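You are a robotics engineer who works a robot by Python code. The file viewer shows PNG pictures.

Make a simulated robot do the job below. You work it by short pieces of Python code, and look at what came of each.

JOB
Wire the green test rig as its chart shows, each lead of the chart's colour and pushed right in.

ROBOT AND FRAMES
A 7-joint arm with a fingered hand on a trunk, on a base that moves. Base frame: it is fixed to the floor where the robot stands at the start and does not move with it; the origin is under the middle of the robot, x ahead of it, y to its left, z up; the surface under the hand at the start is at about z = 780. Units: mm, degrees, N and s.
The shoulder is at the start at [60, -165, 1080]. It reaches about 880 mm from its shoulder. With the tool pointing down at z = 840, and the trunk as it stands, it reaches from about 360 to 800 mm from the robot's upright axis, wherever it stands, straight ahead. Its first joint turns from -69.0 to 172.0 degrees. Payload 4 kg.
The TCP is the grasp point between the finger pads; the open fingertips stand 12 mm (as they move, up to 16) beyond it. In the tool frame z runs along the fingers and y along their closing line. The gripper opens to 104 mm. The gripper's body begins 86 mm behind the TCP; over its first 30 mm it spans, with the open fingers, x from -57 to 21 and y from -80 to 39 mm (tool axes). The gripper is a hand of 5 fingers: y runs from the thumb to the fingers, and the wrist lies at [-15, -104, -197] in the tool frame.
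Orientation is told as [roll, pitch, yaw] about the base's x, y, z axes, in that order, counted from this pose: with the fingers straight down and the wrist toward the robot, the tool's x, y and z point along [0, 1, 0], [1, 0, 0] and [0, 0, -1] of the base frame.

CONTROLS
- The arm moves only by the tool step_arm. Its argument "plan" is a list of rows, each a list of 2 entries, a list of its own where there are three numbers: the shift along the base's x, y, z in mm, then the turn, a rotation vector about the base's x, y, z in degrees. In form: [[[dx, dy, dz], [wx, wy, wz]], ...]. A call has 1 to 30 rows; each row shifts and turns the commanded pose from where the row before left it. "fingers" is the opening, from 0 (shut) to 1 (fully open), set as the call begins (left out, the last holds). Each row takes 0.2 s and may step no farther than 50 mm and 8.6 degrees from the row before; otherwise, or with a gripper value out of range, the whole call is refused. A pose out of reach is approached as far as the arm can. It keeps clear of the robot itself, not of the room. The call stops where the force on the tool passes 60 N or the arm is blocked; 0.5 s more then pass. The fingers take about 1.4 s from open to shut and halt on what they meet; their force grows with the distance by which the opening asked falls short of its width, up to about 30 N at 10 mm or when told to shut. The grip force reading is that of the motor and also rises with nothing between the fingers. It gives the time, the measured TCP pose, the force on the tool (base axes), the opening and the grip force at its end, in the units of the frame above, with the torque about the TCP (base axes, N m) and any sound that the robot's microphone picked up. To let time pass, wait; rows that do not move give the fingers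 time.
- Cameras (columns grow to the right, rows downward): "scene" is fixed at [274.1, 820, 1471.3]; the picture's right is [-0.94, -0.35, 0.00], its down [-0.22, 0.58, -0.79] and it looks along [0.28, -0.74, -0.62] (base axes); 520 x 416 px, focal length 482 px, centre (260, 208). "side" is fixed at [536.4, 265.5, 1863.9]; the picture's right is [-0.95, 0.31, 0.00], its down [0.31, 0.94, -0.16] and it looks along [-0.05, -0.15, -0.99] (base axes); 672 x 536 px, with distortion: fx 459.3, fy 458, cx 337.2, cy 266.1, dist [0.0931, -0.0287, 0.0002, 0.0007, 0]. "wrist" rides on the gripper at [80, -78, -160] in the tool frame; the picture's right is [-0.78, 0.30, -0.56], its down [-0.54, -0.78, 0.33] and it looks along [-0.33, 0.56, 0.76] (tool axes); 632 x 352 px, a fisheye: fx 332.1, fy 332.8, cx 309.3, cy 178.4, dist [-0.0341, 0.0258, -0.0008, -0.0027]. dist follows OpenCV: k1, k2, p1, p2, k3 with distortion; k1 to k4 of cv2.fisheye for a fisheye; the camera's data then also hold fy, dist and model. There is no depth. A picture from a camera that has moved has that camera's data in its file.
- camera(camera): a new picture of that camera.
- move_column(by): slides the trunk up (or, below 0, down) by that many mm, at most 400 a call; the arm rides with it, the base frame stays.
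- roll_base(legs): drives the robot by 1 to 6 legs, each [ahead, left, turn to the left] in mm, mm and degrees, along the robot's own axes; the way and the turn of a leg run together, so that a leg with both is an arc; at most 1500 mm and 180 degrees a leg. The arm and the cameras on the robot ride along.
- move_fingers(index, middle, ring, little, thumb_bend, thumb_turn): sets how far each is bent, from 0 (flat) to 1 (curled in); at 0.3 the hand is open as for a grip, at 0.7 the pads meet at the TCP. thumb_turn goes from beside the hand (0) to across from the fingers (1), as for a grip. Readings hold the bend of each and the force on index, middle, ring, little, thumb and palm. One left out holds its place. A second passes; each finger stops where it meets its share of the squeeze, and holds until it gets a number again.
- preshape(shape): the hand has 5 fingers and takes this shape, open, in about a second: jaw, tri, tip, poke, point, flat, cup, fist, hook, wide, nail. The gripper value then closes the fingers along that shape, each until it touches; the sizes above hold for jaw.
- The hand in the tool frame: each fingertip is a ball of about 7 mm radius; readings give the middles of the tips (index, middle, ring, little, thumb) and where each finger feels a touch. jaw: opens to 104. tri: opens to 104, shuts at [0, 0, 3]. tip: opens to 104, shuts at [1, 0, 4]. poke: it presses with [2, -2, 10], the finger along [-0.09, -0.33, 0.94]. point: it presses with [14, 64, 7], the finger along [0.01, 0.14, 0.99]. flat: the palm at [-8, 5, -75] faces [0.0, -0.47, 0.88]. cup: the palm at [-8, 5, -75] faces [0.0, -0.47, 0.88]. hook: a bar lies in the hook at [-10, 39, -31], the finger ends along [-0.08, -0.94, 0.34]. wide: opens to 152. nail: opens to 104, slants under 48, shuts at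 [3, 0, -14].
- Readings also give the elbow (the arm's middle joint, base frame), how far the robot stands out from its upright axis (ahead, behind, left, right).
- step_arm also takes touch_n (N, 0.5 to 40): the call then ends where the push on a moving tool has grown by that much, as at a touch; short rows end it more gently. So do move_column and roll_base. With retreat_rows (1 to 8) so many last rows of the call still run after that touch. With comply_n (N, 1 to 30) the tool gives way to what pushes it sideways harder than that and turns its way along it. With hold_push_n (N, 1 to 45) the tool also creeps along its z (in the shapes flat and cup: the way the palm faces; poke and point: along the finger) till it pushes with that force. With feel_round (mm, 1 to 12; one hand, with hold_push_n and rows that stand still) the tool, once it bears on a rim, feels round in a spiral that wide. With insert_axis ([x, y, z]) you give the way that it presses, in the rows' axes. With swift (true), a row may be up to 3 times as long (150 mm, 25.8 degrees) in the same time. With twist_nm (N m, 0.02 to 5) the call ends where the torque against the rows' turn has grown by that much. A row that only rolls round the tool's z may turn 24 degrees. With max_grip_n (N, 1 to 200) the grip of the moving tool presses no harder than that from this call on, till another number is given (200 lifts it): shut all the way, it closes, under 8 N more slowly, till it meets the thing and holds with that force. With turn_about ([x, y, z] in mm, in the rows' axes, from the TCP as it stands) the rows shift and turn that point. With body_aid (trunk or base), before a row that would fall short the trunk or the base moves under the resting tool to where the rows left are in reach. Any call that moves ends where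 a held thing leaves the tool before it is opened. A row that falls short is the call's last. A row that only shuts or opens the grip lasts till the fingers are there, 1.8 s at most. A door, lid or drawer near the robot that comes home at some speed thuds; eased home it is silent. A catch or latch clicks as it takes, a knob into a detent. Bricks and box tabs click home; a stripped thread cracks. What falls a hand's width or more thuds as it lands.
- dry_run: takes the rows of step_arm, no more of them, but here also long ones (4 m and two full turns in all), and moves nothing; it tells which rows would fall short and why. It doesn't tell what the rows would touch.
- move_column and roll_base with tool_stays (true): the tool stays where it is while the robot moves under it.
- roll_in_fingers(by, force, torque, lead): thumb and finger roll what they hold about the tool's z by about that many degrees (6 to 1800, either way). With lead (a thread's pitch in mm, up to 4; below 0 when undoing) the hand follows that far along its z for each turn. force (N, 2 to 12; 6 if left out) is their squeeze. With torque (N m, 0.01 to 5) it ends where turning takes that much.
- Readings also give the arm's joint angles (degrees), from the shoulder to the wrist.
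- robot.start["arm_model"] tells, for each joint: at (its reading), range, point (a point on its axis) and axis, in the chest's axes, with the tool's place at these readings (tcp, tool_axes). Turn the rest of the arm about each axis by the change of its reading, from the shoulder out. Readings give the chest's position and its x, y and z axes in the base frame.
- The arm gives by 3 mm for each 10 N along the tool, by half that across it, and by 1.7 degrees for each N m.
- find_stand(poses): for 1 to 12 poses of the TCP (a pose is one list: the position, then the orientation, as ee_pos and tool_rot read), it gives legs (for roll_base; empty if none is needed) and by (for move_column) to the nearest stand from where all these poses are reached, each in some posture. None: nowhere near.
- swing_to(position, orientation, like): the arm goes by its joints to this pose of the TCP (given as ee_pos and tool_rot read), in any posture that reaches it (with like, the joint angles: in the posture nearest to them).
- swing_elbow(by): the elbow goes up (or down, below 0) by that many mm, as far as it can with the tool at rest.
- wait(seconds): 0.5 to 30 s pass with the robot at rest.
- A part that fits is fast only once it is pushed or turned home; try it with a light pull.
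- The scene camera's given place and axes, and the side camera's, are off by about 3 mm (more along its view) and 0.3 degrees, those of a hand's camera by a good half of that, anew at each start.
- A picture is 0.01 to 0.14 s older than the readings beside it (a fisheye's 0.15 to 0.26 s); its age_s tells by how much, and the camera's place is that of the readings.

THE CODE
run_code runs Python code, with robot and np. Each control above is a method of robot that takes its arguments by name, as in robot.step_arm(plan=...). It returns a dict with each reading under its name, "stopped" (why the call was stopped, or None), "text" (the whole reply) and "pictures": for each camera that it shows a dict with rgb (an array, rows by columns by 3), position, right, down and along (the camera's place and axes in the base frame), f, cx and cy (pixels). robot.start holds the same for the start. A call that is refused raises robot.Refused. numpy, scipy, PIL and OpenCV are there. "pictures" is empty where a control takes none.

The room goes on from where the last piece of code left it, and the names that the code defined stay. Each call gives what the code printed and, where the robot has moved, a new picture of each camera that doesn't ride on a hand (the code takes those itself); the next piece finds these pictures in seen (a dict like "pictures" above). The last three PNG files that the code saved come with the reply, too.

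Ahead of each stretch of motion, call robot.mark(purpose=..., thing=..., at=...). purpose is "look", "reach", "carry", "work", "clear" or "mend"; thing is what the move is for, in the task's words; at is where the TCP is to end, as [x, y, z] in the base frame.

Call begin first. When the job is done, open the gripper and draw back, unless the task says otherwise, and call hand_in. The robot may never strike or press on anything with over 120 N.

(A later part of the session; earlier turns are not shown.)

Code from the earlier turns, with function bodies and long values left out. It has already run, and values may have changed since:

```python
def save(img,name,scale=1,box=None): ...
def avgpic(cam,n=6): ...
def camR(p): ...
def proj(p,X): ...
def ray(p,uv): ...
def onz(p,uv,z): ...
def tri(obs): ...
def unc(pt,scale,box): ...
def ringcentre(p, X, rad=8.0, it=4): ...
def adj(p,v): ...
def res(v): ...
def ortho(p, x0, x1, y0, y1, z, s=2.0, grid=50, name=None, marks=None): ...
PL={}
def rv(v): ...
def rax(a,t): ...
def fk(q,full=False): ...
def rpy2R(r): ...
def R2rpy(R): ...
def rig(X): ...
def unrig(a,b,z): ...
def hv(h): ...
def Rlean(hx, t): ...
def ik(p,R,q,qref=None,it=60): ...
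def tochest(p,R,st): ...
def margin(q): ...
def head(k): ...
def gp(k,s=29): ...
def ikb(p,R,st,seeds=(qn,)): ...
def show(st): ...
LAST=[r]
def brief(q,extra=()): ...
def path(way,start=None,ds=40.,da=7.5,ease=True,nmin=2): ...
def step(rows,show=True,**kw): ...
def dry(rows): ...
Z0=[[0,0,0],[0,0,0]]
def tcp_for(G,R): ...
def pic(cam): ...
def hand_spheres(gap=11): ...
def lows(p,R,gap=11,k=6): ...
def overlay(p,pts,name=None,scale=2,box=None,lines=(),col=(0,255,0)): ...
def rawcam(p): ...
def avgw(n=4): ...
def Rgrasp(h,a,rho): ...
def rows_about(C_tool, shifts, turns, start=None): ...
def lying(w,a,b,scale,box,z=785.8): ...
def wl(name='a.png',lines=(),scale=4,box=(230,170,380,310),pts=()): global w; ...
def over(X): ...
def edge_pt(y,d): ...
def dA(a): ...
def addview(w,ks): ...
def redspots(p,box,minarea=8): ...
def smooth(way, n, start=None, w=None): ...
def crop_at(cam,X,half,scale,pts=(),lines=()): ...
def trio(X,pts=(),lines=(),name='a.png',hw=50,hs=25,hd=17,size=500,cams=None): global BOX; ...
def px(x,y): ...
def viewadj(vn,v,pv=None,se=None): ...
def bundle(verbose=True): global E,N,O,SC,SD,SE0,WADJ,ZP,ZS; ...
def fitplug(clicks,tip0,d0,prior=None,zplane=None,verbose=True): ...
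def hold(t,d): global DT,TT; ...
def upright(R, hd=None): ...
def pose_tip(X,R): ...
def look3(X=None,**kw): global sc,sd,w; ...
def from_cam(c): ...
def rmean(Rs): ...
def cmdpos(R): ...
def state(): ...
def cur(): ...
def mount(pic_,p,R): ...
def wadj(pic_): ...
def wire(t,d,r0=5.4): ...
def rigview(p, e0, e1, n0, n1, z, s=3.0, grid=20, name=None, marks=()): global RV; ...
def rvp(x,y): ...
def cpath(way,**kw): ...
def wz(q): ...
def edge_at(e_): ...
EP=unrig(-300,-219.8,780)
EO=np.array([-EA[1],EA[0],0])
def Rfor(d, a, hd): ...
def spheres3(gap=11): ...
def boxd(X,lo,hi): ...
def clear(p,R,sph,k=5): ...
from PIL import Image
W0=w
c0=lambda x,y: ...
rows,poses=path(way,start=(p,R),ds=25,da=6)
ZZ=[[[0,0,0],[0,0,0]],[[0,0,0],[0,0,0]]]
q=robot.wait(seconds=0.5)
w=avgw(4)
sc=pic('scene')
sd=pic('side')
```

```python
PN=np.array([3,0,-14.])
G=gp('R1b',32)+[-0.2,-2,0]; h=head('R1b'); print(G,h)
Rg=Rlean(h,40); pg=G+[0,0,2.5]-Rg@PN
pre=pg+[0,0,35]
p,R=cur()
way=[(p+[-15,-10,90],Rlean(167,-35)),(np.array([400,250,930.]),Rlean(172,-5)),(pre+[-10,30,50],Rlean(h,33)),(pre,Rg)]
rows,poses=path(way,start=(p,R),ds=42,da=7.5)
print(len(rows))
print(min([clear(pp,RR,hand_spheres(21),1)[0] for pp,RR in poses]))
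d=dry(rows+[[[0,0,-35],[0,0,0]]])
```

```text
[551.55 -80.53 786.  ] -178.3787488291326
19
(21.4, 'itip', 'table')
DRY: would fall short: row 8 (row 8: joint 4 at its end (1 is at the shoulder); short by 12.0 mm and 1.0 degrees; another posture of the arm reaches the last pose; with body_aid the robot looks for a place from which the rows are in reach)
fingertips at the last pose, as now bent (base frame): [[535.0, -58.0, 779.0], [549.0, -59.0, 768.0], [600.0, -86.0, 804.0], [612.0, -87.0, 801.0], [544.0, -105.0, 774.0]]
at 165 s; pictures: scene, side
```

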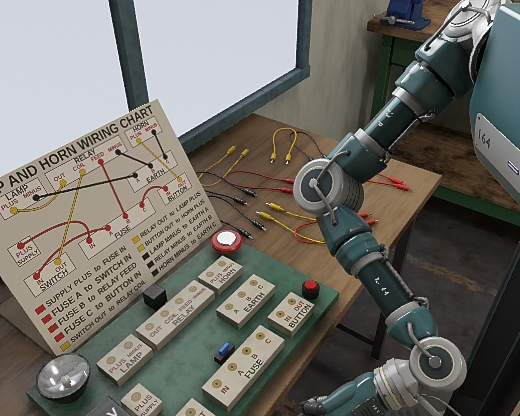

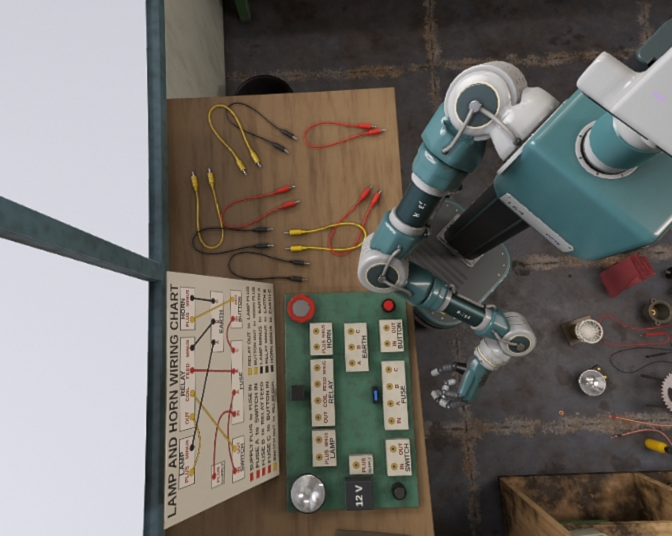

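```python
way=[(p+[0,-5,95],Rlean(167,-32)),(np.array([480,290,910.]),Rlean(172,2)),(pre+[-5,60,50],Rlean(h,33)),(pre,Rg)]
rows,poses=path(way,start=(p,R),ds=42,da=7.5)
print(len(rows),min([clear(pp,RR,hand_spheres(21),1)[0] for pp,RR in poses]))
d=dry(rows+[[[0,0,-35],[0,0,0]]])
if 'every row' in d['text']:
    robot.mark(purpose='reach',thing='red lead',at=pg.tolist())
    q=robot.preshape(shape='nail'); LAST[0]=q
    q=step(rows+ZZ,fingers=0.2); print(q['bend'],q['fingertips'])
    w=avgw(4); sc=pic('scene'); sd=pic('side'); p,R=cur()
    F=[p+R@np.array(f) for f in q['fingertips']]
    trio(p+R@PN-[0,0,15],pts=[F[0],F[4],PL['R1b'][0],PL['R1b'][1]],hw=90,hs=40,hd=30,size=600)
```

```text
20 (21.4, 'itip', 'table')
DRY: every row is in reach
fingertips at the last pose, as now bent (base frame): [[535.0, -58.0, 779.0], [549.0, -59.0, 767.0], [600.0, -86.0, 803.0], [612.0, -87.0, 801.0], [544.0, -105.0, 774.0]]
time 170.8; stopped None; ee_pos [546.8, -81.1, 812.0]; tool_rot [39.3, 0.2, 91.7]; wrist_force [-0.2, 0.2, 0.8]; finger_gap 20.4; grasp_force 0.1; finger forces [0.0, 0.0, 0.0, 0.0, 0.0, 0.0]; joint angles [34.2, 75.0, -67.2, 70.1, 135.6, -83.3, -74.9]
    mean force : [-0.05, -0.3, -0.15]
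    joints allow a turn about the tool's z of : [250.0, -50.0]
[0.72, 0.93, 0.95, 0.96, 0.5, 1.0] [[2.5, 17.7, -14.4], [-8.3, -3.2, -46.1], [-25.1, -6.8, -55.2], [-36.2, -8.6, -60.8], [2.4, -18.1, -15.3]]
at 171 s; pictures: scene, side, a.png
```

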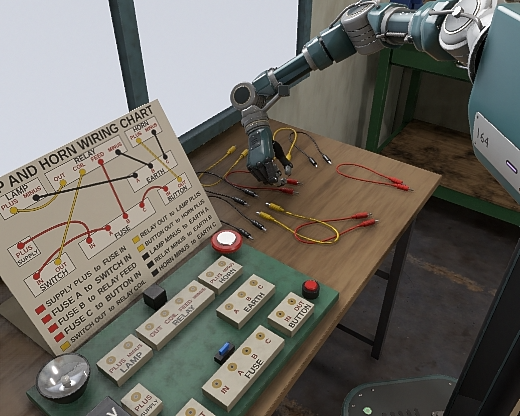

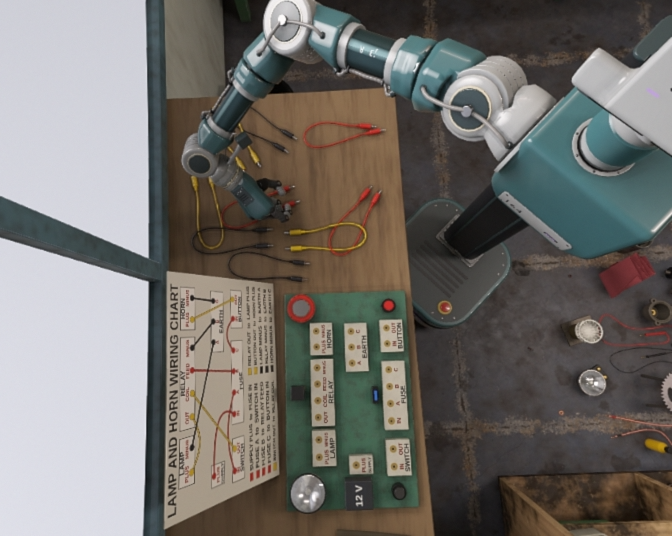

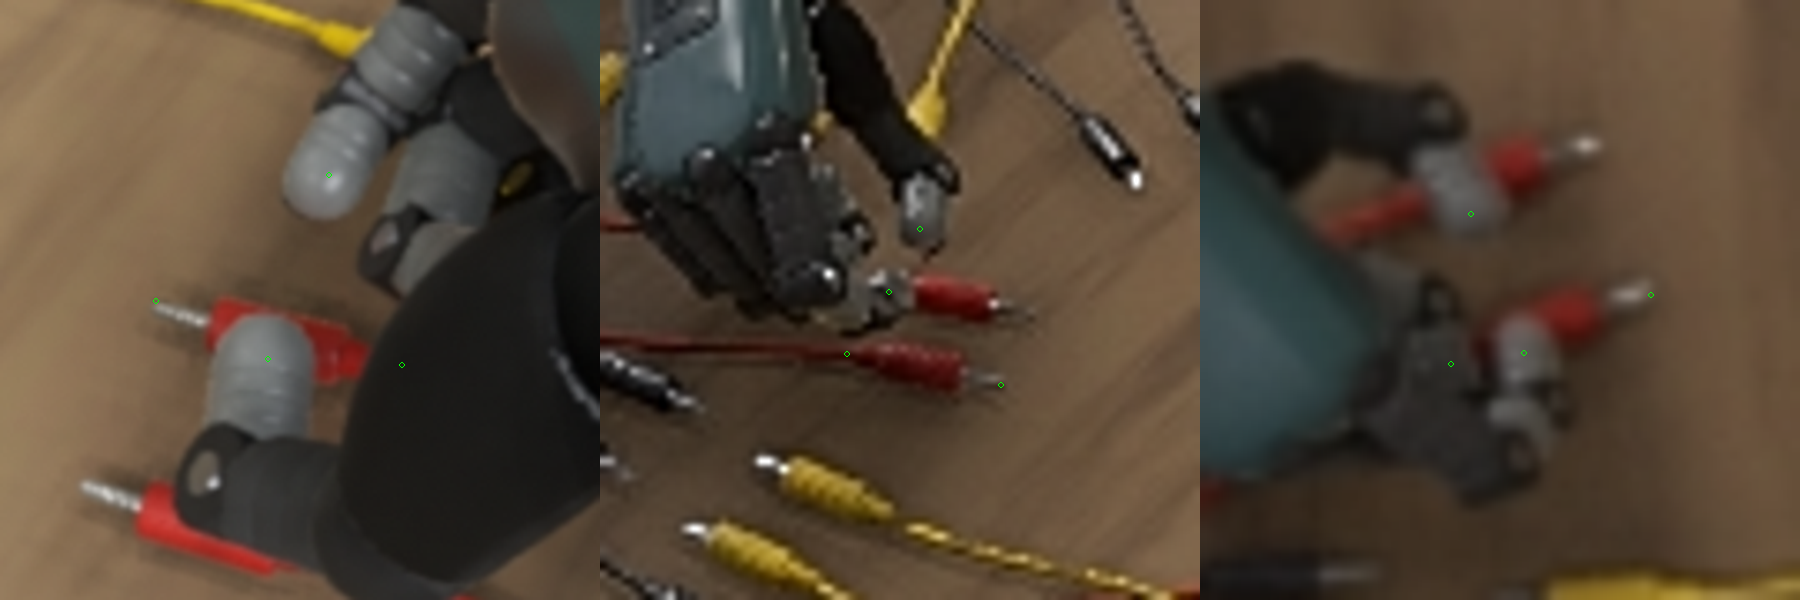

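```python
def onx(c,x0):
    cam,uv=c; o=R.T@(cam['position']-p); r=R.T@ray(cam,uv)[0]; return o+r*(x0-o[0])/r[0]
print('thumb IP pin',onx(px(203,470),9.5),'thumb tip',onx(px(266,362),2.4),'index tip',onx(px(325,177),2.5),'index DIP',onx(px(362,103),2.5))
print('tri IP',R.T@(tri([px(225,478),px(930,178),px(1440,118)])[0]-p))
print('tri iDIP',R.T@(tri([px(362,103),px(1525,405)])[0]-p))
for nm,a,b in (('R1b',(153,307),(362,358)),('R1a',(82,486),(272,552))):
    A=onz(*px(*a),785.6)[0]; B=onz(*px(*b),785.6)[0]; print(nm,A,B,np.degrees(np.arctan2(*(A-B)[[1,0]])))
w2=overlay(w,[],'b.png',6,(230,110,400,290))
```

```text
thumb IP pin [  9.5  -40.74 -21.28] thumb tip [  2.4  -18.5  -14.91] index tip [  2.5   17.61 -13.36] index DIP [  2.5   32.17 -17.63]
tri IP [  5.05 -39.95 -20.33]
tri iDIP [  2.96  30.82 -19.99]
R1b [519.57 -80.66 785.6 ] [563.12 -78.56 785.6 ] -177.23454675586365
R1a [ 520.87 -120.68  785.6 ] [ 559.34 -120.76  785.6 ] 179.87557685966723
at 171 s; pictures: b.png
```

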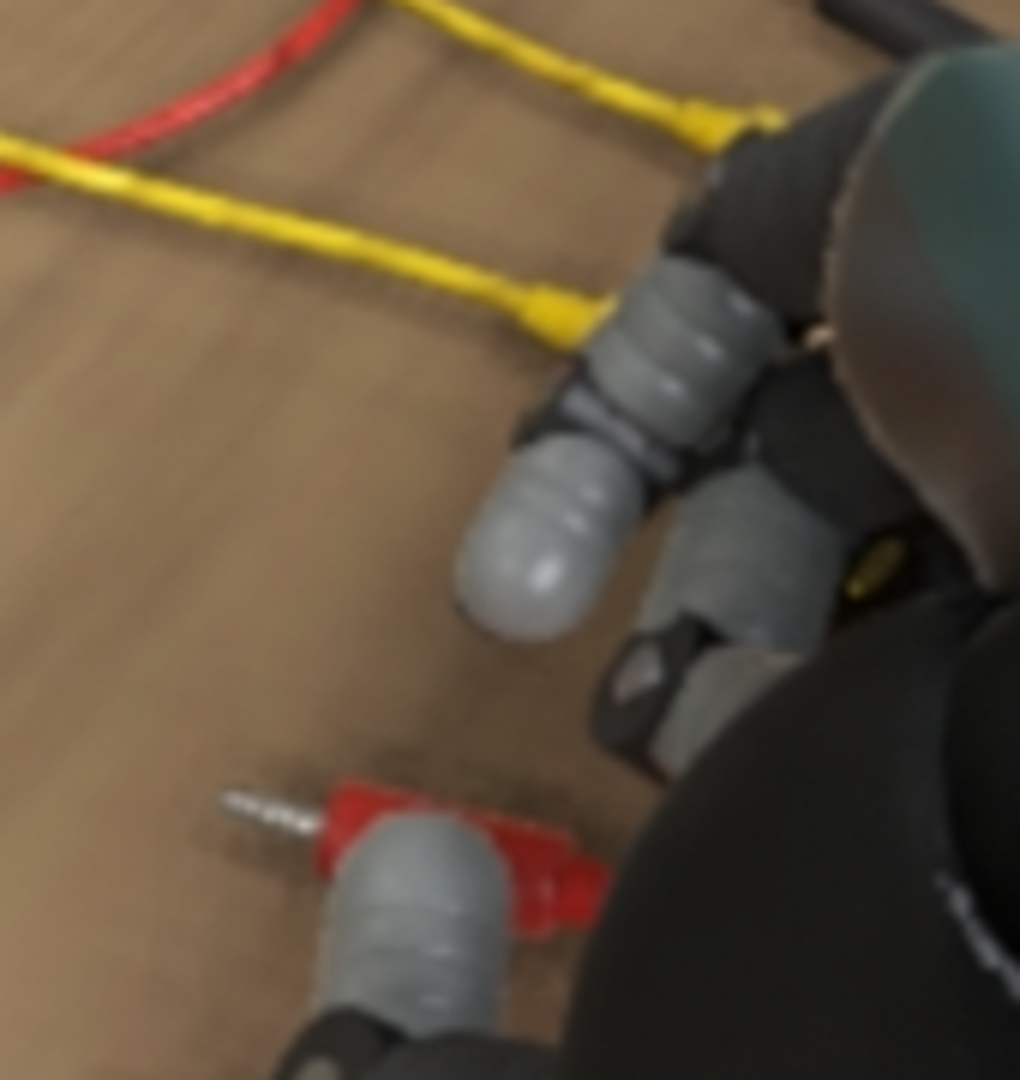

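```python
PN=np.array([2.5,-0.2,-14.8])
A=np.array([520.6,-120.7,785.5]); h=180.
G=A-33*hv(h); Rg=Rlean(h,40); pg=G+[0,0,2.5]-Rg@PN
robot.mark(purpose='reach',thing='red lead',at=pg.tolist())
rows=cpath([(pg+[0,0,14],Rg)],ds=20)
q=step(rows+ZZ,fingers=0.165); print(q['fingertips'])
w=avgw(4); sc=pic('scene'); sd=pic('side'); p,R=cur()
F=[p+R@np.array(f) for f in q['fingertips']]; print(F[0],F[4])
trio(p+R@PN-[0,0,8],pts=[F[0],F[4],A],lines=wire(A,hv(h)),hw=60,hs=30,hd=25,size=600)
```

```text
time 172.3; stopped None; ee_pos [546.7, -119.9, 790.8]; tool_rot [40.4, 0.1, 89.9]; wrist_force [-0.5, 0.1, -0.6]; finger_gap 16.5; grasp_force 0.1; finger forces [0.1, 0.1, 0.0, 0.0, 0.0, 0.0]; joint angles [31.2, 73.1, -67.1, 60.6, 137.3, -86.7, -81.4]
    mean force : [0.14, -0.24, 0.1]
    joints allow a turn about the tool's z of : [250.0, -40.0]
[[3.1, 15.8, -13.0], [-9.4, -3.5, -48.2], [-25.1, -6.8, -55.2], [-37.1, -7.4, -62.1], [3.2, -16.7, -14.3]]
[ 552.85 -104.13  801.88] [ 553.55 -136.64  802.97]
at 172 s; pictures: scene, side, a.png
```

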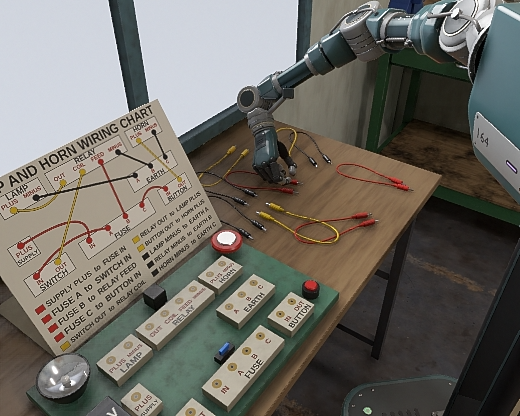

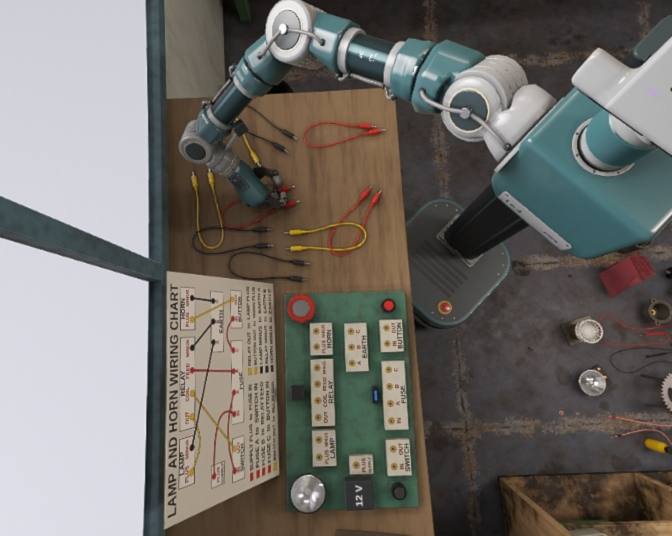

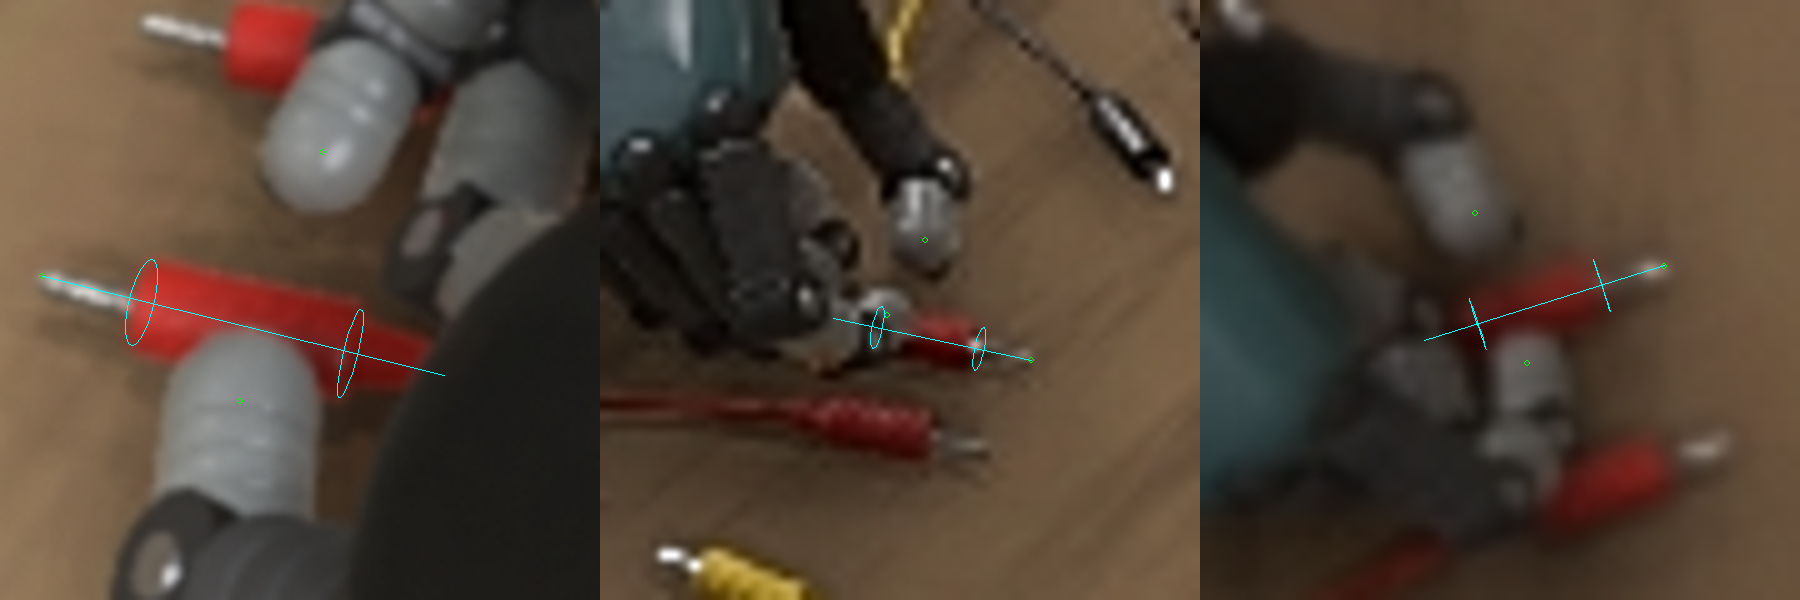

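```python
q=step([[[0,-0.3,-5],[0,0,0]],[[0,0,-4],[0,0,0]]]+[[[0,0,-1.2],[0,0,0]]]*8,touch_n=2.5)
q=robot.wait(seconds=0.5); LAST[0]=q; print(q['text'])
w=avgw(4); sc=pic('scene'); sd=pic('side'); p,R=cur()
F=[p+R@np.array(f) for f in q['fingertips']]; print(F[0],F[4])
trio(p+R@PN,pts=[F[0],F[4],A],lines=wire(A,hv(h)),hw=60,hs=30,hd=25,size=600)
```

```text
time 173.5; stopped stopped in row 4: the force on the tool changed by as much as was asked; the commanded pose now lies on the row's line, as far along as the tool got; ee_pos [545.5, -120.6, 781.6]; tool_rot [40.2, 0.1, 89.9]; wrist_force [-0.7, 0.4, 1.4]; finger_gap 16.7; grasp_force 0.0; finger forces [0.0, 0.0, 0.0, 2.0, 0.1, 0.0]; joint angles [30.6, 72.2, -67.0, 59.3, 137.1, -86.5, -82.4]
    touch : [None, None, None, [-43.3, 10.3, -41.5], None]
    joints allow a turn about the tool's z of : [250.0, -40.0]
    stopped in row 4 : the force on the tool changed by as much as was asked; the commanded pose now lies on the row's line, as far along as the tool got
time: 174.1
ee_pos: [545.7, -120.7, 781.9]
tool_rot: [40.1, 0.1, 89.9]
wrist_force: [0.7, 0.0, 0.3]
mean force: [-0.12, 0.6, 0.5]
wrist_torque: [0.02, -0.05, -0.03]
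finger_gap: 16.8
grasp_force: 0.1
shape: nail
bend: [0.72, 0.93, 0.95, 0.96, 0.5, 1.0]
finger forces: [0.0, 0.0, 0.1, 0.4, 0.0, 0.0]
fingertips: [[3.1, 15.8, -13.0], [-9.4, -3.5, -48.2], [-25.1, -6.8, -55.2], [-35.8, -9.5, -61.9], [3.2, -16.7, -14.3]]
touch: [-, -, -, [-50.0, 15.9, -38.8], -]
joint angles: [30.7, 72.1, -67.0, 59.2, 137.0, -86.6, -82.3]
elbow: [427.3, -248.1, 1120.0]
trunk travel left (down, up): [-717.0, 193.0]
robot x, y, heading: [87.4, 117.6, 28.2]
stands out: [423.0, 240.0, 240.0, 644.0]
chest position: [91.1, 114.5, 1221.0]
chest axes: [[0.8828, 0.4698, -0.0014], [-0.4698, 0.8828, 0.0043], [0.0032, -0.0031, 1.0]]
[ 552.22 -104.71  793.97] [ 552.93 -137.21  795.07]
at 174 s; pictures: scene, side, a.png
```

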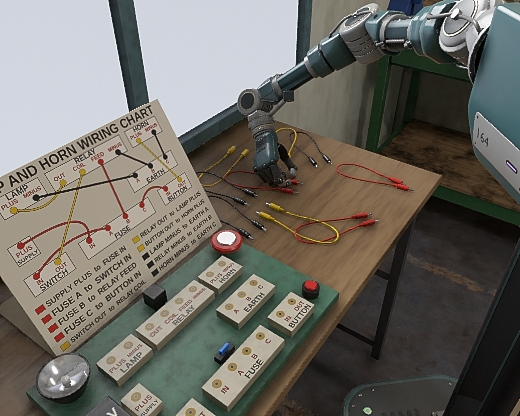

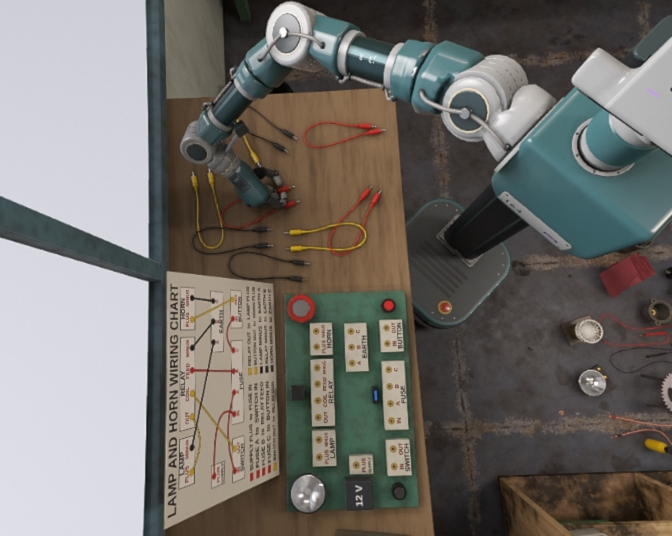

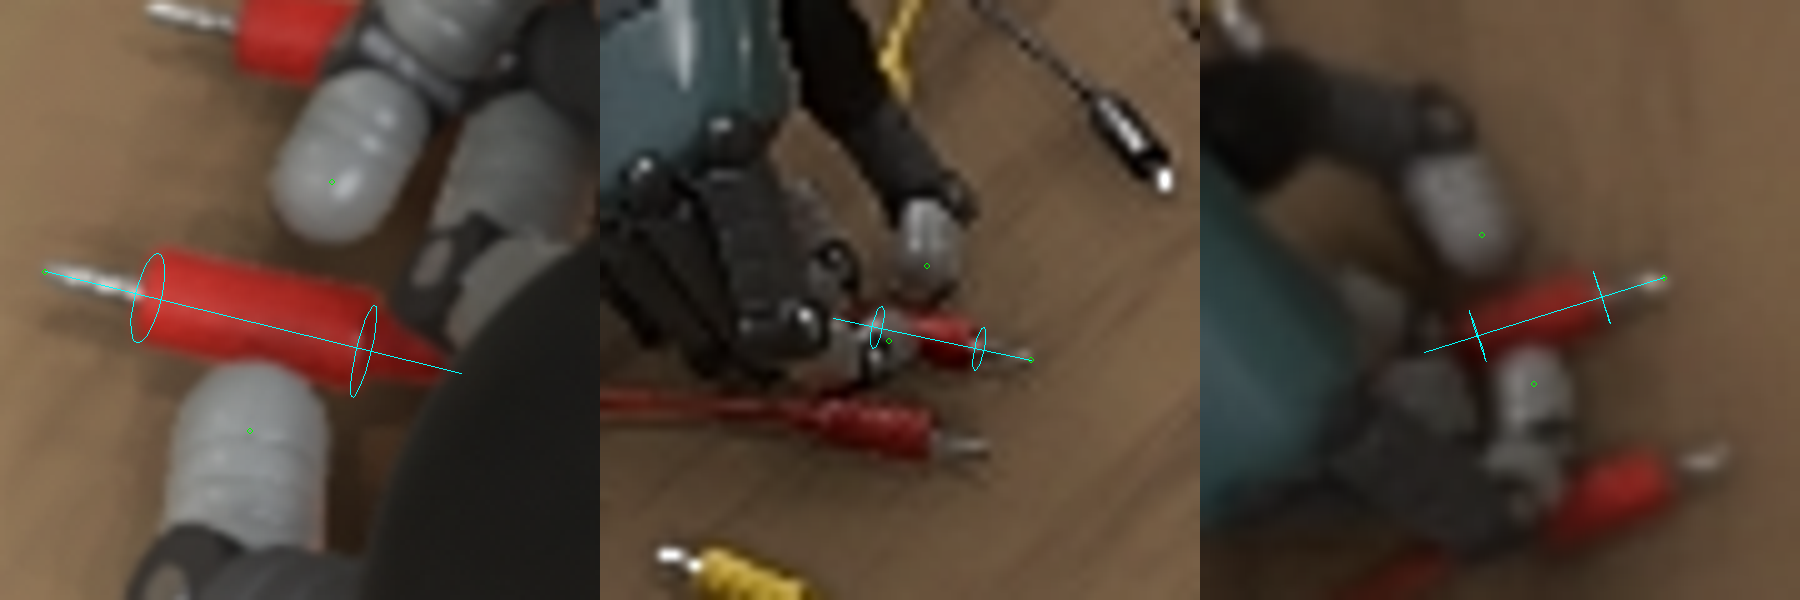

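```python
PN=np.array([3.1,-0.4,-13.6])
Rg=Rlean(h,32); pg=np.array([G[0],G[1],792.0])-Rg@PN
rows=cpath([(pg,Rg)],ds=10,da=3)
q=step(rows+[[[0,0,-0.8],[0,0,0]]]*9,touch_n=2.5)
q=robot.wait(seconds=0.5); LAST[0]=q; print({k:q.get(k) for k in ('ee_pos','tool_rot','mean force','finger forces','fingertips','touch')})
w=avgw(4); sc=pic('scene'); sd=pic('side'); p,R=cur()
F=[p+R@np.array(f) for f in q['fingertips']]; print(F[0],F[4])
trio(p+R@PN,pts=[F[0],F[4],A],lines=wire(A,hv(h)),hw=60,hs=30,hd=25,size=600)
```

```text
time 177.1; stopped stopped in row 12: the force on the tool changed by as much as was asked; the commanded pose now lies on the row's line, as far along as the tool got; ee_pos [549.1, -121.3, 776.0]; tool_rot [32.2, -0.2, 90.0]; wrist_force [-0.1, 0.8, 0.2]; finger_gap 17.0; grasp_force 0.1; finger forces [0.0, 0.2, 0.0, 0.1, 0.5, 0.0]; joint angles [27.3, 76.3, -65.6, 66.4, 137.9, -77.2, -86.1]
    touch : [None, None, None, None, [-2.3, -19.7, -6.9]]
    joints allow a turn about the tool's z of : [240.0, -90.0]
    stopped in row 12 : the force on the tool changed by as much as was asked; the commanded pose now lies on the row's line, as far along as the tool got
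{'ee_pos': [548.6, -121.6, 775.8], 'tool_rot': [32.1, 0.0, 90.0], 'mean force': [0.44, -0.03, 0.85], 'finger forces': [0.6, 0.0, 0.1, 0.0, 0.6, 0.0], 'fingertips': [[3.1, 15.8, -13.0], [-9.4, -3.5, -48.2], [-25.1, -6.8, -55.2], [-35.6, -8.0, -62.3], [2.4, -15.7, -15.1]], 'touch': [[-1.8, 18.6, -8.3], None, None, None, [-1.8, -18.4, -9.0]]}
[ 553.19 -105.12  787.56] [ 554.89 -136.62  788.96]
at 178 s; pictures: scene, side, a.png
```

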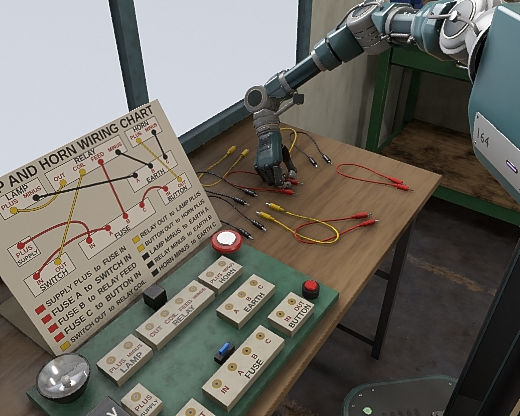

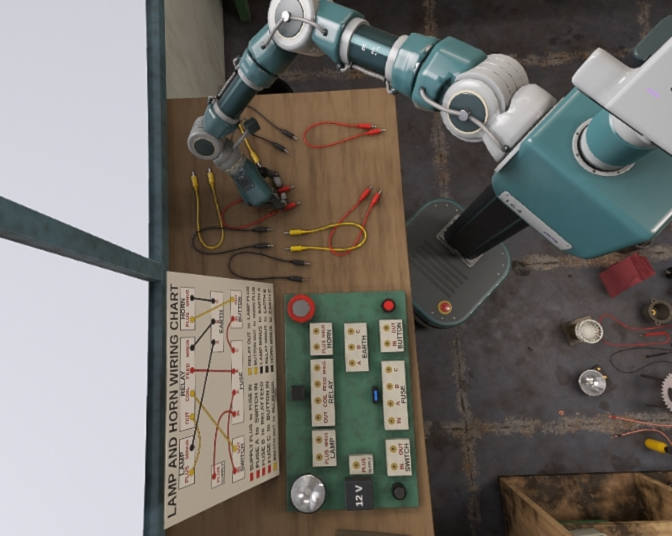

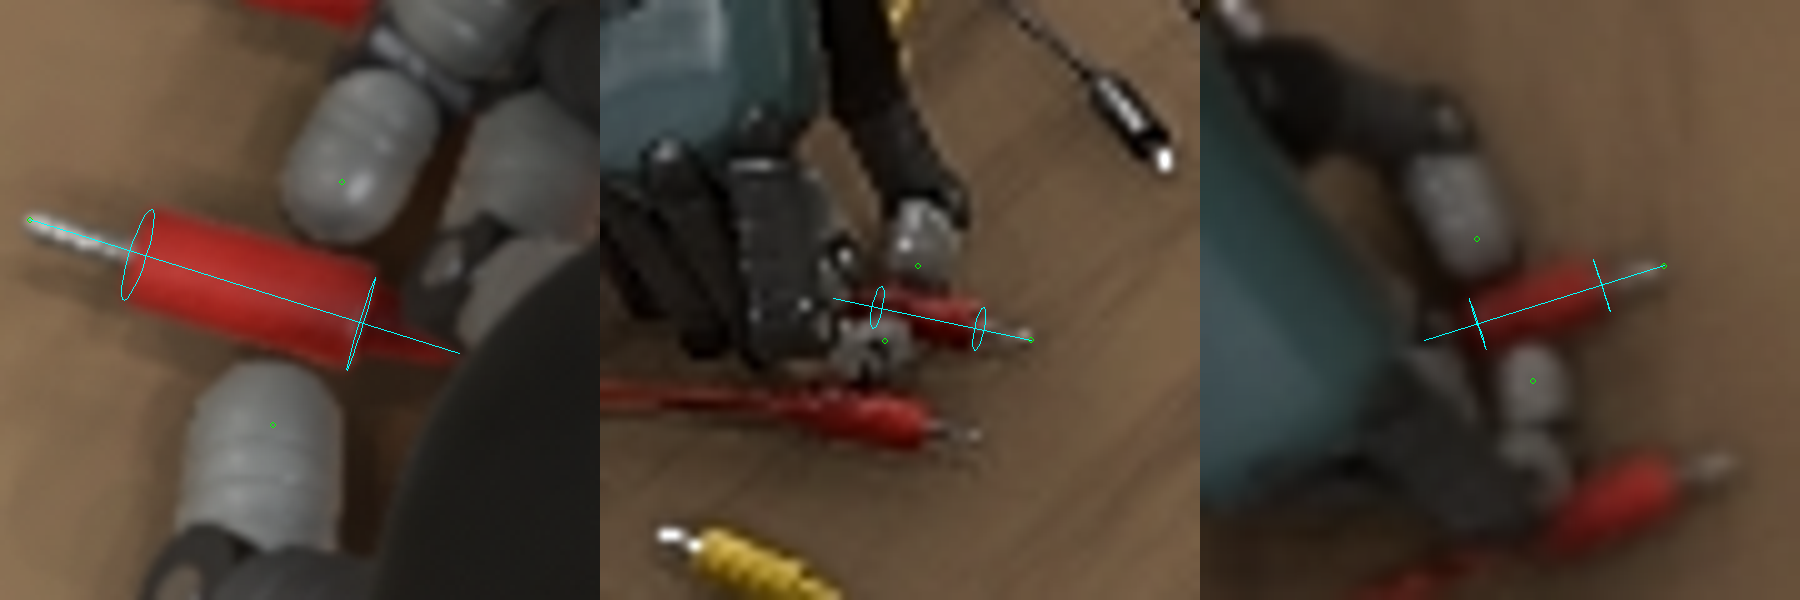

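```python
def rd(q,ks=('time','stopped','ee_pos','tool_rot','mean force','finger_gap','grasp_force','finger forces','fingertips','touch')): print('; '.join('%s %s'%(k,q.get(k)) for k in ks))
q=step([Z0]*5,fingers=0.0,max_grip_n=9,hold_push_n=3,show=False); print(q['text'])
w=avgw(3); sc=pic('scene'); sd=pic('side'); p,R=cur()
F=[p+R@np.array(f) for f in q['fingertips']]; print(F[0],F[4])
trio(p+R@PN,pts=[F[0],F[4],A],lines=wire(A,hv(h)),hw=60,hs=30,hd=25,size=600)
```

```text
time: 179.8
ee_pos: [547.8, -120.7, 774.8]
tool_rot: [32.3, -0.1, 90.0]
wrist_force: [-0.2, 0.8, 3.1]
mean force: [0.31, 0.2, 2.49]
wrist_torque: [0.01, -0.05, 0.0]
finger_gap: 6.7
grasp_force: 8.9
shape: nail
bend: [0.75, 1.0, 1.0, 1.0, 0.5, 1.0]
finger forces: [7.7, 0.0, 0.0, 0.1, 8.1, 0.0]
fingertips: [[3.5, 8.9, -13.5], [-7.9, -2.9, -57.7], [-25.4, -5.7, -63.6], [-37.3, -5.3, -70.0], [2.8, -12.5, -16.3]]
touch: [[3.0, 3.6, -13.3], -, -, -, [3.2, -8.3, -12.6]]
joint angles: [27.0, 76.3, -65.6, 66.5, 138.0, -77.1, -86.3]
elbow: [417.9, -260.5, 1136.2]
joints allow a turn about the tool's z of: [240.0, -90.0]
trunk travel left (down, up): [-717.0, 193.0]
robot x, y, heading: [87.4, 117.6, 28.2]
stands out: [403.0, 240.0, 240.0, 637.0]
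chest position: [90.7, 114.5, 1221.0]
chest axes: [[0.8828, 0.4697, -0.001], [-0.4697, 0.8828, 0.0041], [0.0028, -0.0031, 1.0]]
[ 552.04 -111.28  787.16] [ 554.12 -132.68  789.11]
at 180 s; pictures: scene, side, a.png
```

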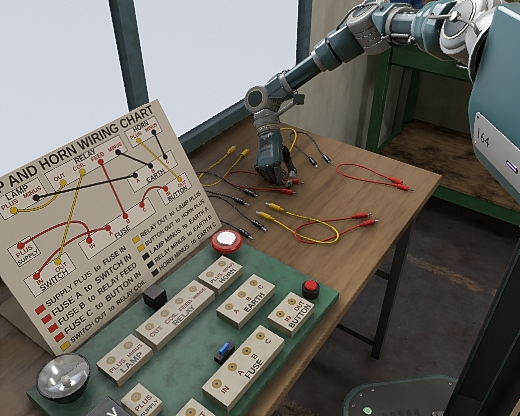

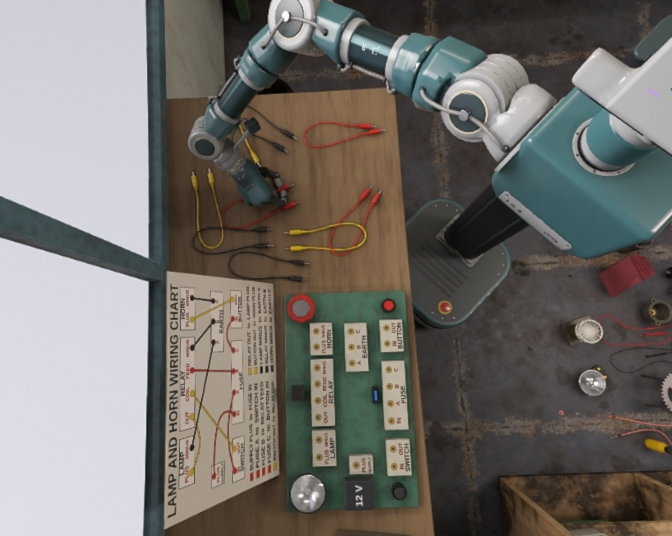

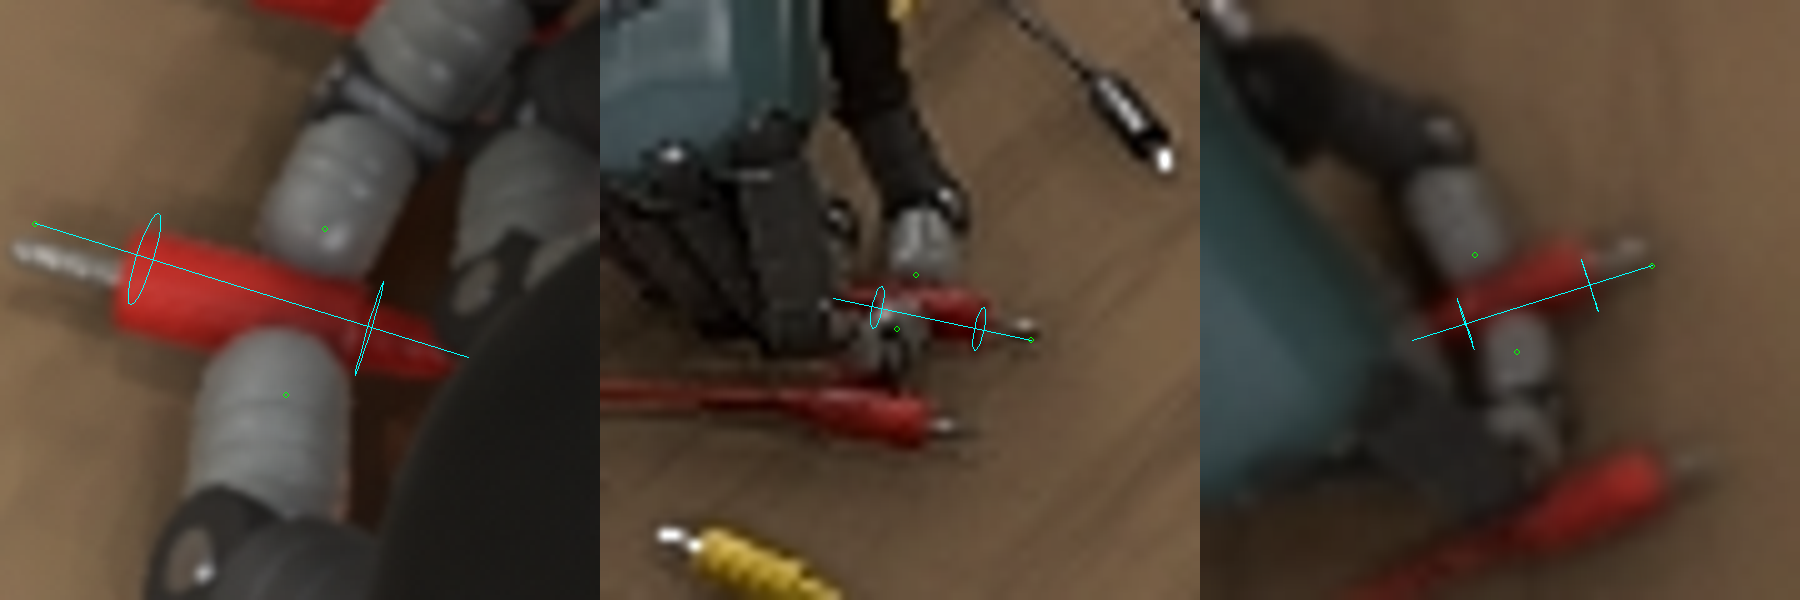

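```python
robot.mark(purpose='carry',thing='red lead',at=(p+[0,0,100]).tolist())
q=step([[[0,0,8],[0,0,0]]]*4+[[[0,3,16],[0,0,0]],[[0,8,24],[0,0,0]],[[0,10,24],[0,0,0]],[[0,5,12],[0,0,0]]]+ZZ,show=False); rd(q)
w=avgw(3); sc=pic('scene'); sd=pic('side'); p,R=cur()
F=[p+R@np.array(f) for f in q['fingertips']]
trio(p+R@PN,pts=[F[0],F[4]],hw=60,hs=30,hd=25,size=600)
```

```text
time 182.1; stopped None; ee_pos [546.9, -94.0, 879.9]; tool_rot [32.3, 0.0, 90.0]; mean force [0.18, 0.25, 0.12]; finger_gap 5.8; grasp_force 4.1; finger forces [3.6, 0.0, 0.1, 0.0, 3.8, 0.0]; fingertips [[3.5, 8.7, -12.6], [-9.4, -2.8, -55.8], [-24.8, -4.6, -62.7], [-37.3, -6.8, -69.0], [3.8, -13.0, -15.5]]; touch [[2.7, 3.2, -11.5], None, None, None, [1.9, -7.1, -13.7]]
at 182 s; pictures: scene, side, a.png
```

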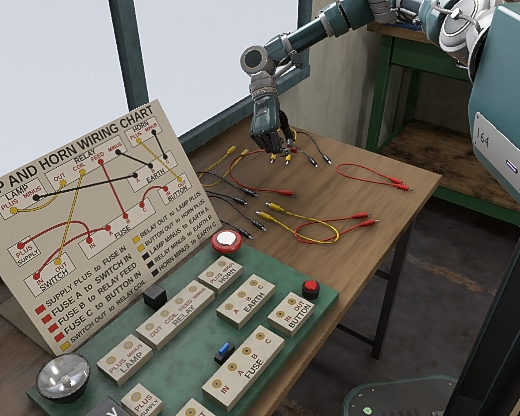

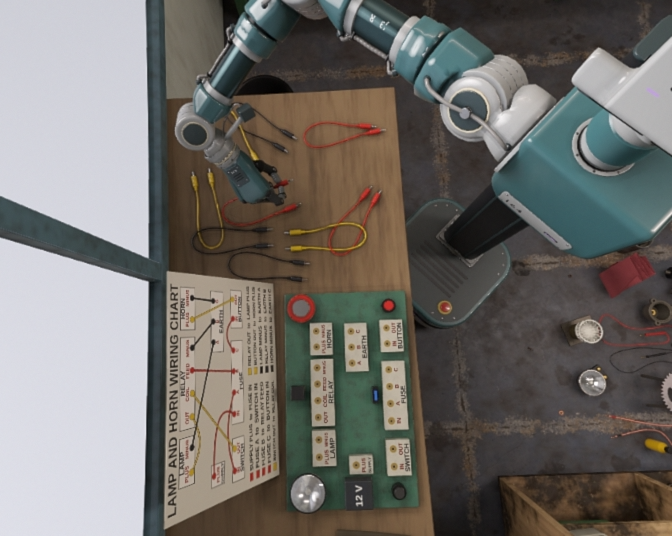

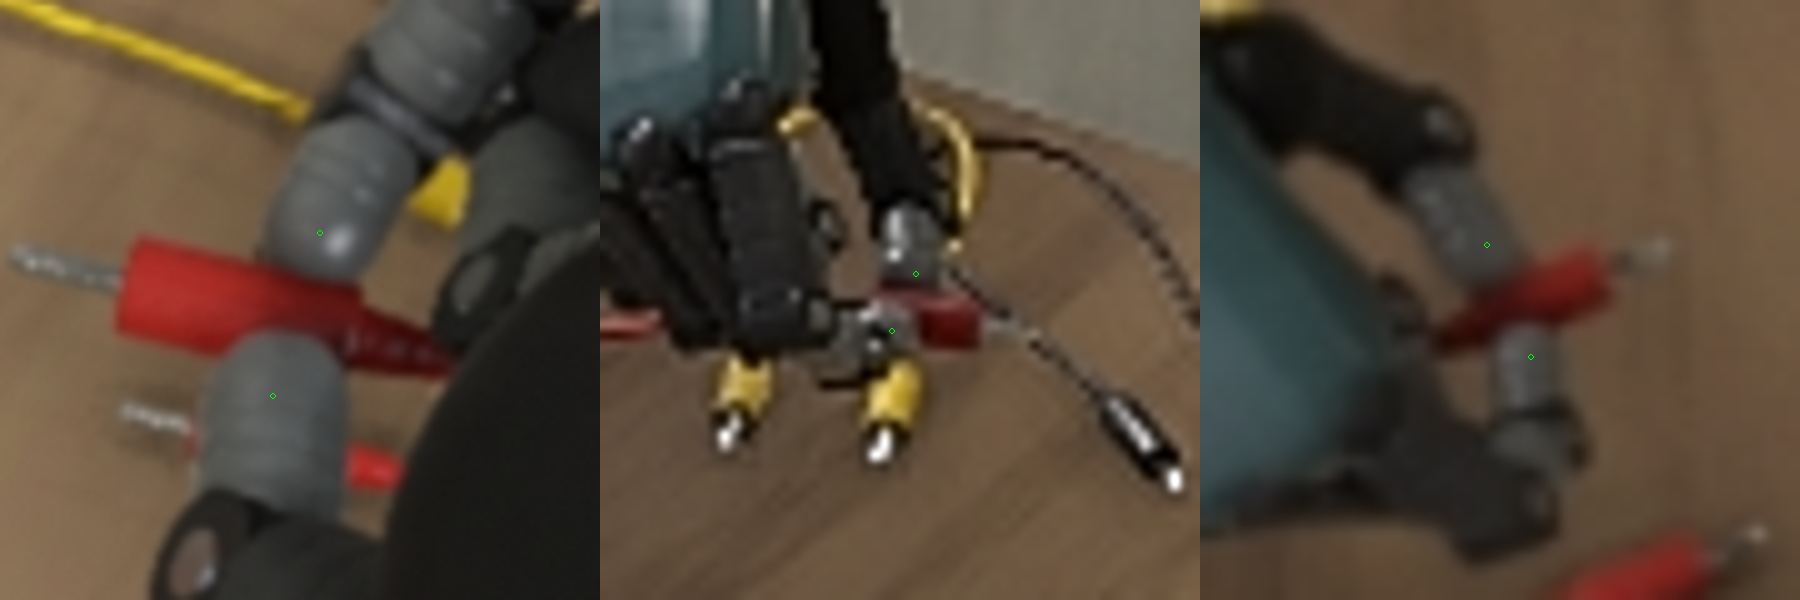

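```python
q=step([Z0]*3,max_grip_n=10,show=False); rd(q); print(q['text'][-400:])
w=avgw(3); p,R=cur()
F=[p+R@np.array(f) for f in q['fingertips']]
trio(p+R@PN,pts=[F[0],F[4]],hw=60,hs=30,hd=25,size=600)
```

```text
time 182.8; stopped None; ee_pos [546.8, -94.1, 879.6]; tool_rot [32.3, -0.1, 90.0]; mean force [-0.37, -0.1, -0.17]; finger_gap 5.8; grasp_force 4.9; finger forces [3.5, 0.0, 0.0, 0.1, 3.4, 0.0]; fingertips [[3.5, 8.7, -12.6], [-9.4, -2.8, -55.8], [-24.8, -4.6, -62.7], [-37.3, -6.8, -69.0], [3.8, -13.0, -15.5]]; touch [[3.3, 4.1, -12.1], None, None, None, [2.1, -6.8, -13.2]]
angles: [30.6, 87.6, -60.4, 83.9, 138.4, -78.1, -73.6]
elbow: [399.0, -286.7, 1201.2]
joints allow a turn about the tool's z of: [160.0, -60.0]
trunk travel left (down, up): [-717.0, 193.0]
robot x, y, heading: [87.4, 117.6, 28.2]
stands out: [414.0, 240.0, 240.0, 610.0]
chest position: [91.0, 114.4, 1221.0]
chest axes: [[0.8828, 0.4698, -0.0012], [-0.4698, 0.8828, 0.0043], [0.0031, -0.0033, 1.0]]
at 183 s; pictures: scene, side, a.png
```

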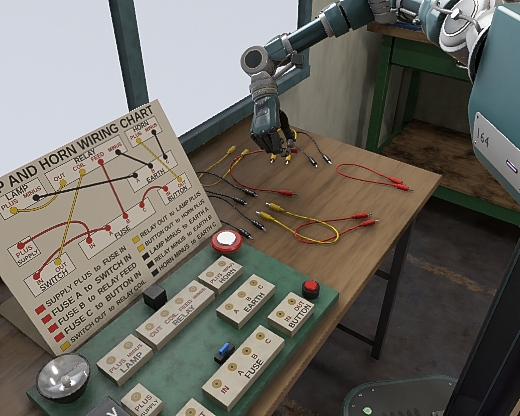

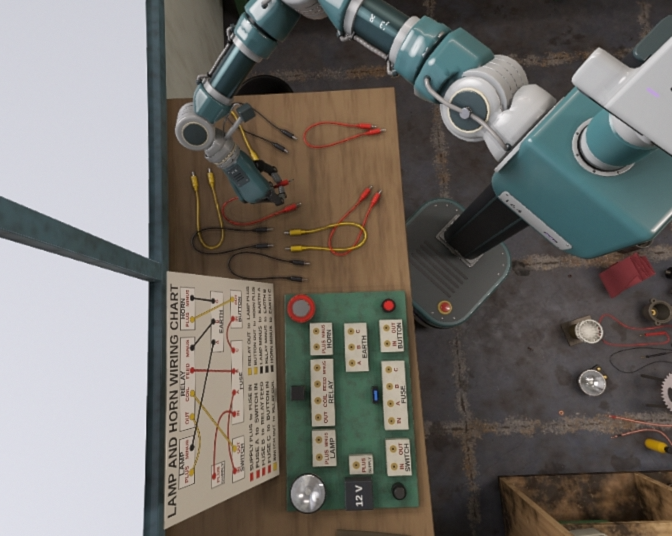

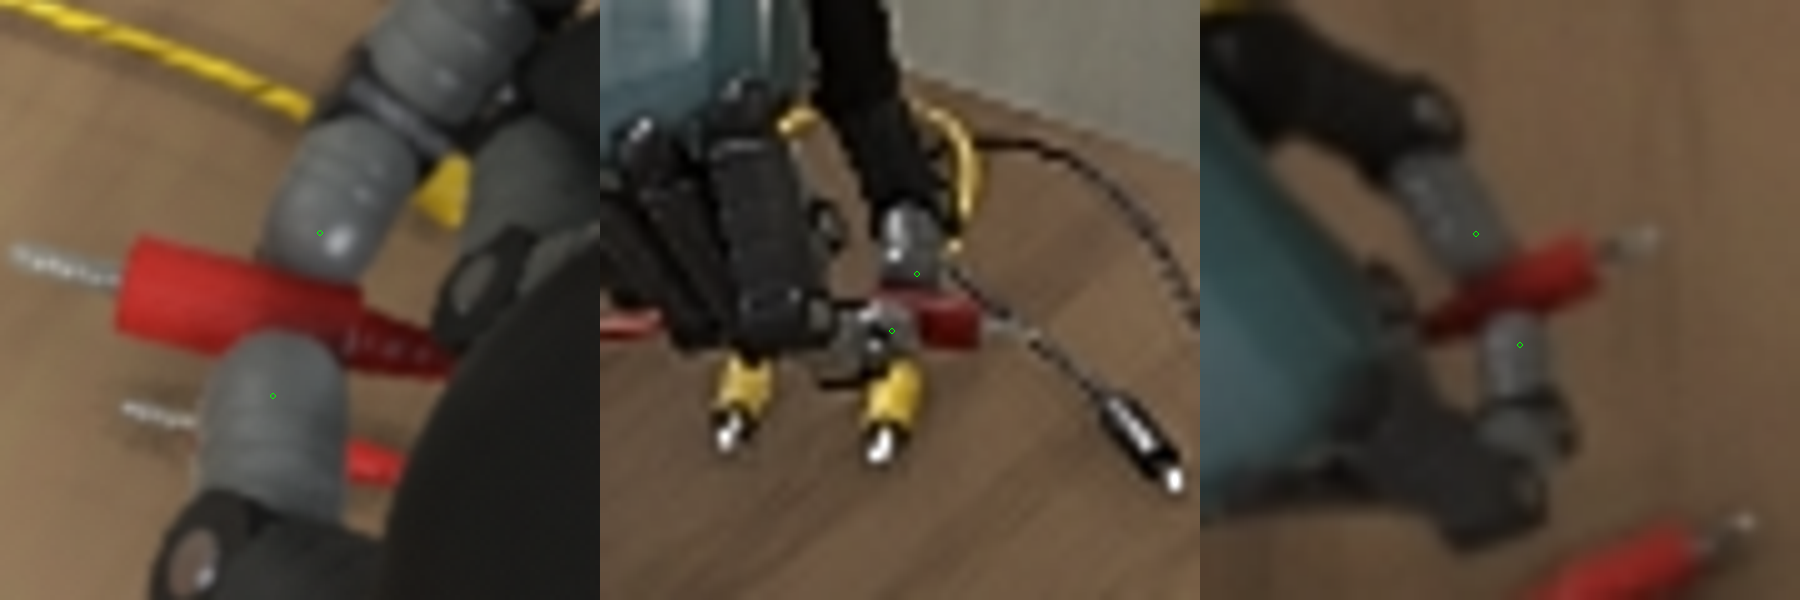

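```python
wa=w
q=step([Z0]*3,max_grip_n=13,show=False); rd(q)
w=avgw(3); p,R=cur()
F=[p+R@np.array(f) for f in q['fingertips']]
trio(p+R@PN,pts=[F[0],F[4]],hw=50,hs=50,hd=25,size=600,cams=(wa,w))
```

```text
time 183.5; stopped None; ee_pos [546.8, -94.0, 879.6]; tool_rot [32.3, -0.1, 90.0]; mean force [0.05, -0.18, -0.08]; finger_gap 5.7; grasp_force 6.4; finger forces [4.8, 0.1, 0.1, 0.1, 4.9, 0.0]; fingertips [[3.4, 8.3, -14.5], [-8.7, -3.1, -58.5], [-25.1, -4.4, -64.4], [-35.8, -6.3, -70.4], [3.8, -13.0, -15.5]]; touch [[3.0, 4.2, -12.2], None, None, None, [3.0, -7.4, -13.3]]
at 184 s; pictures: scene, side, a.png
```

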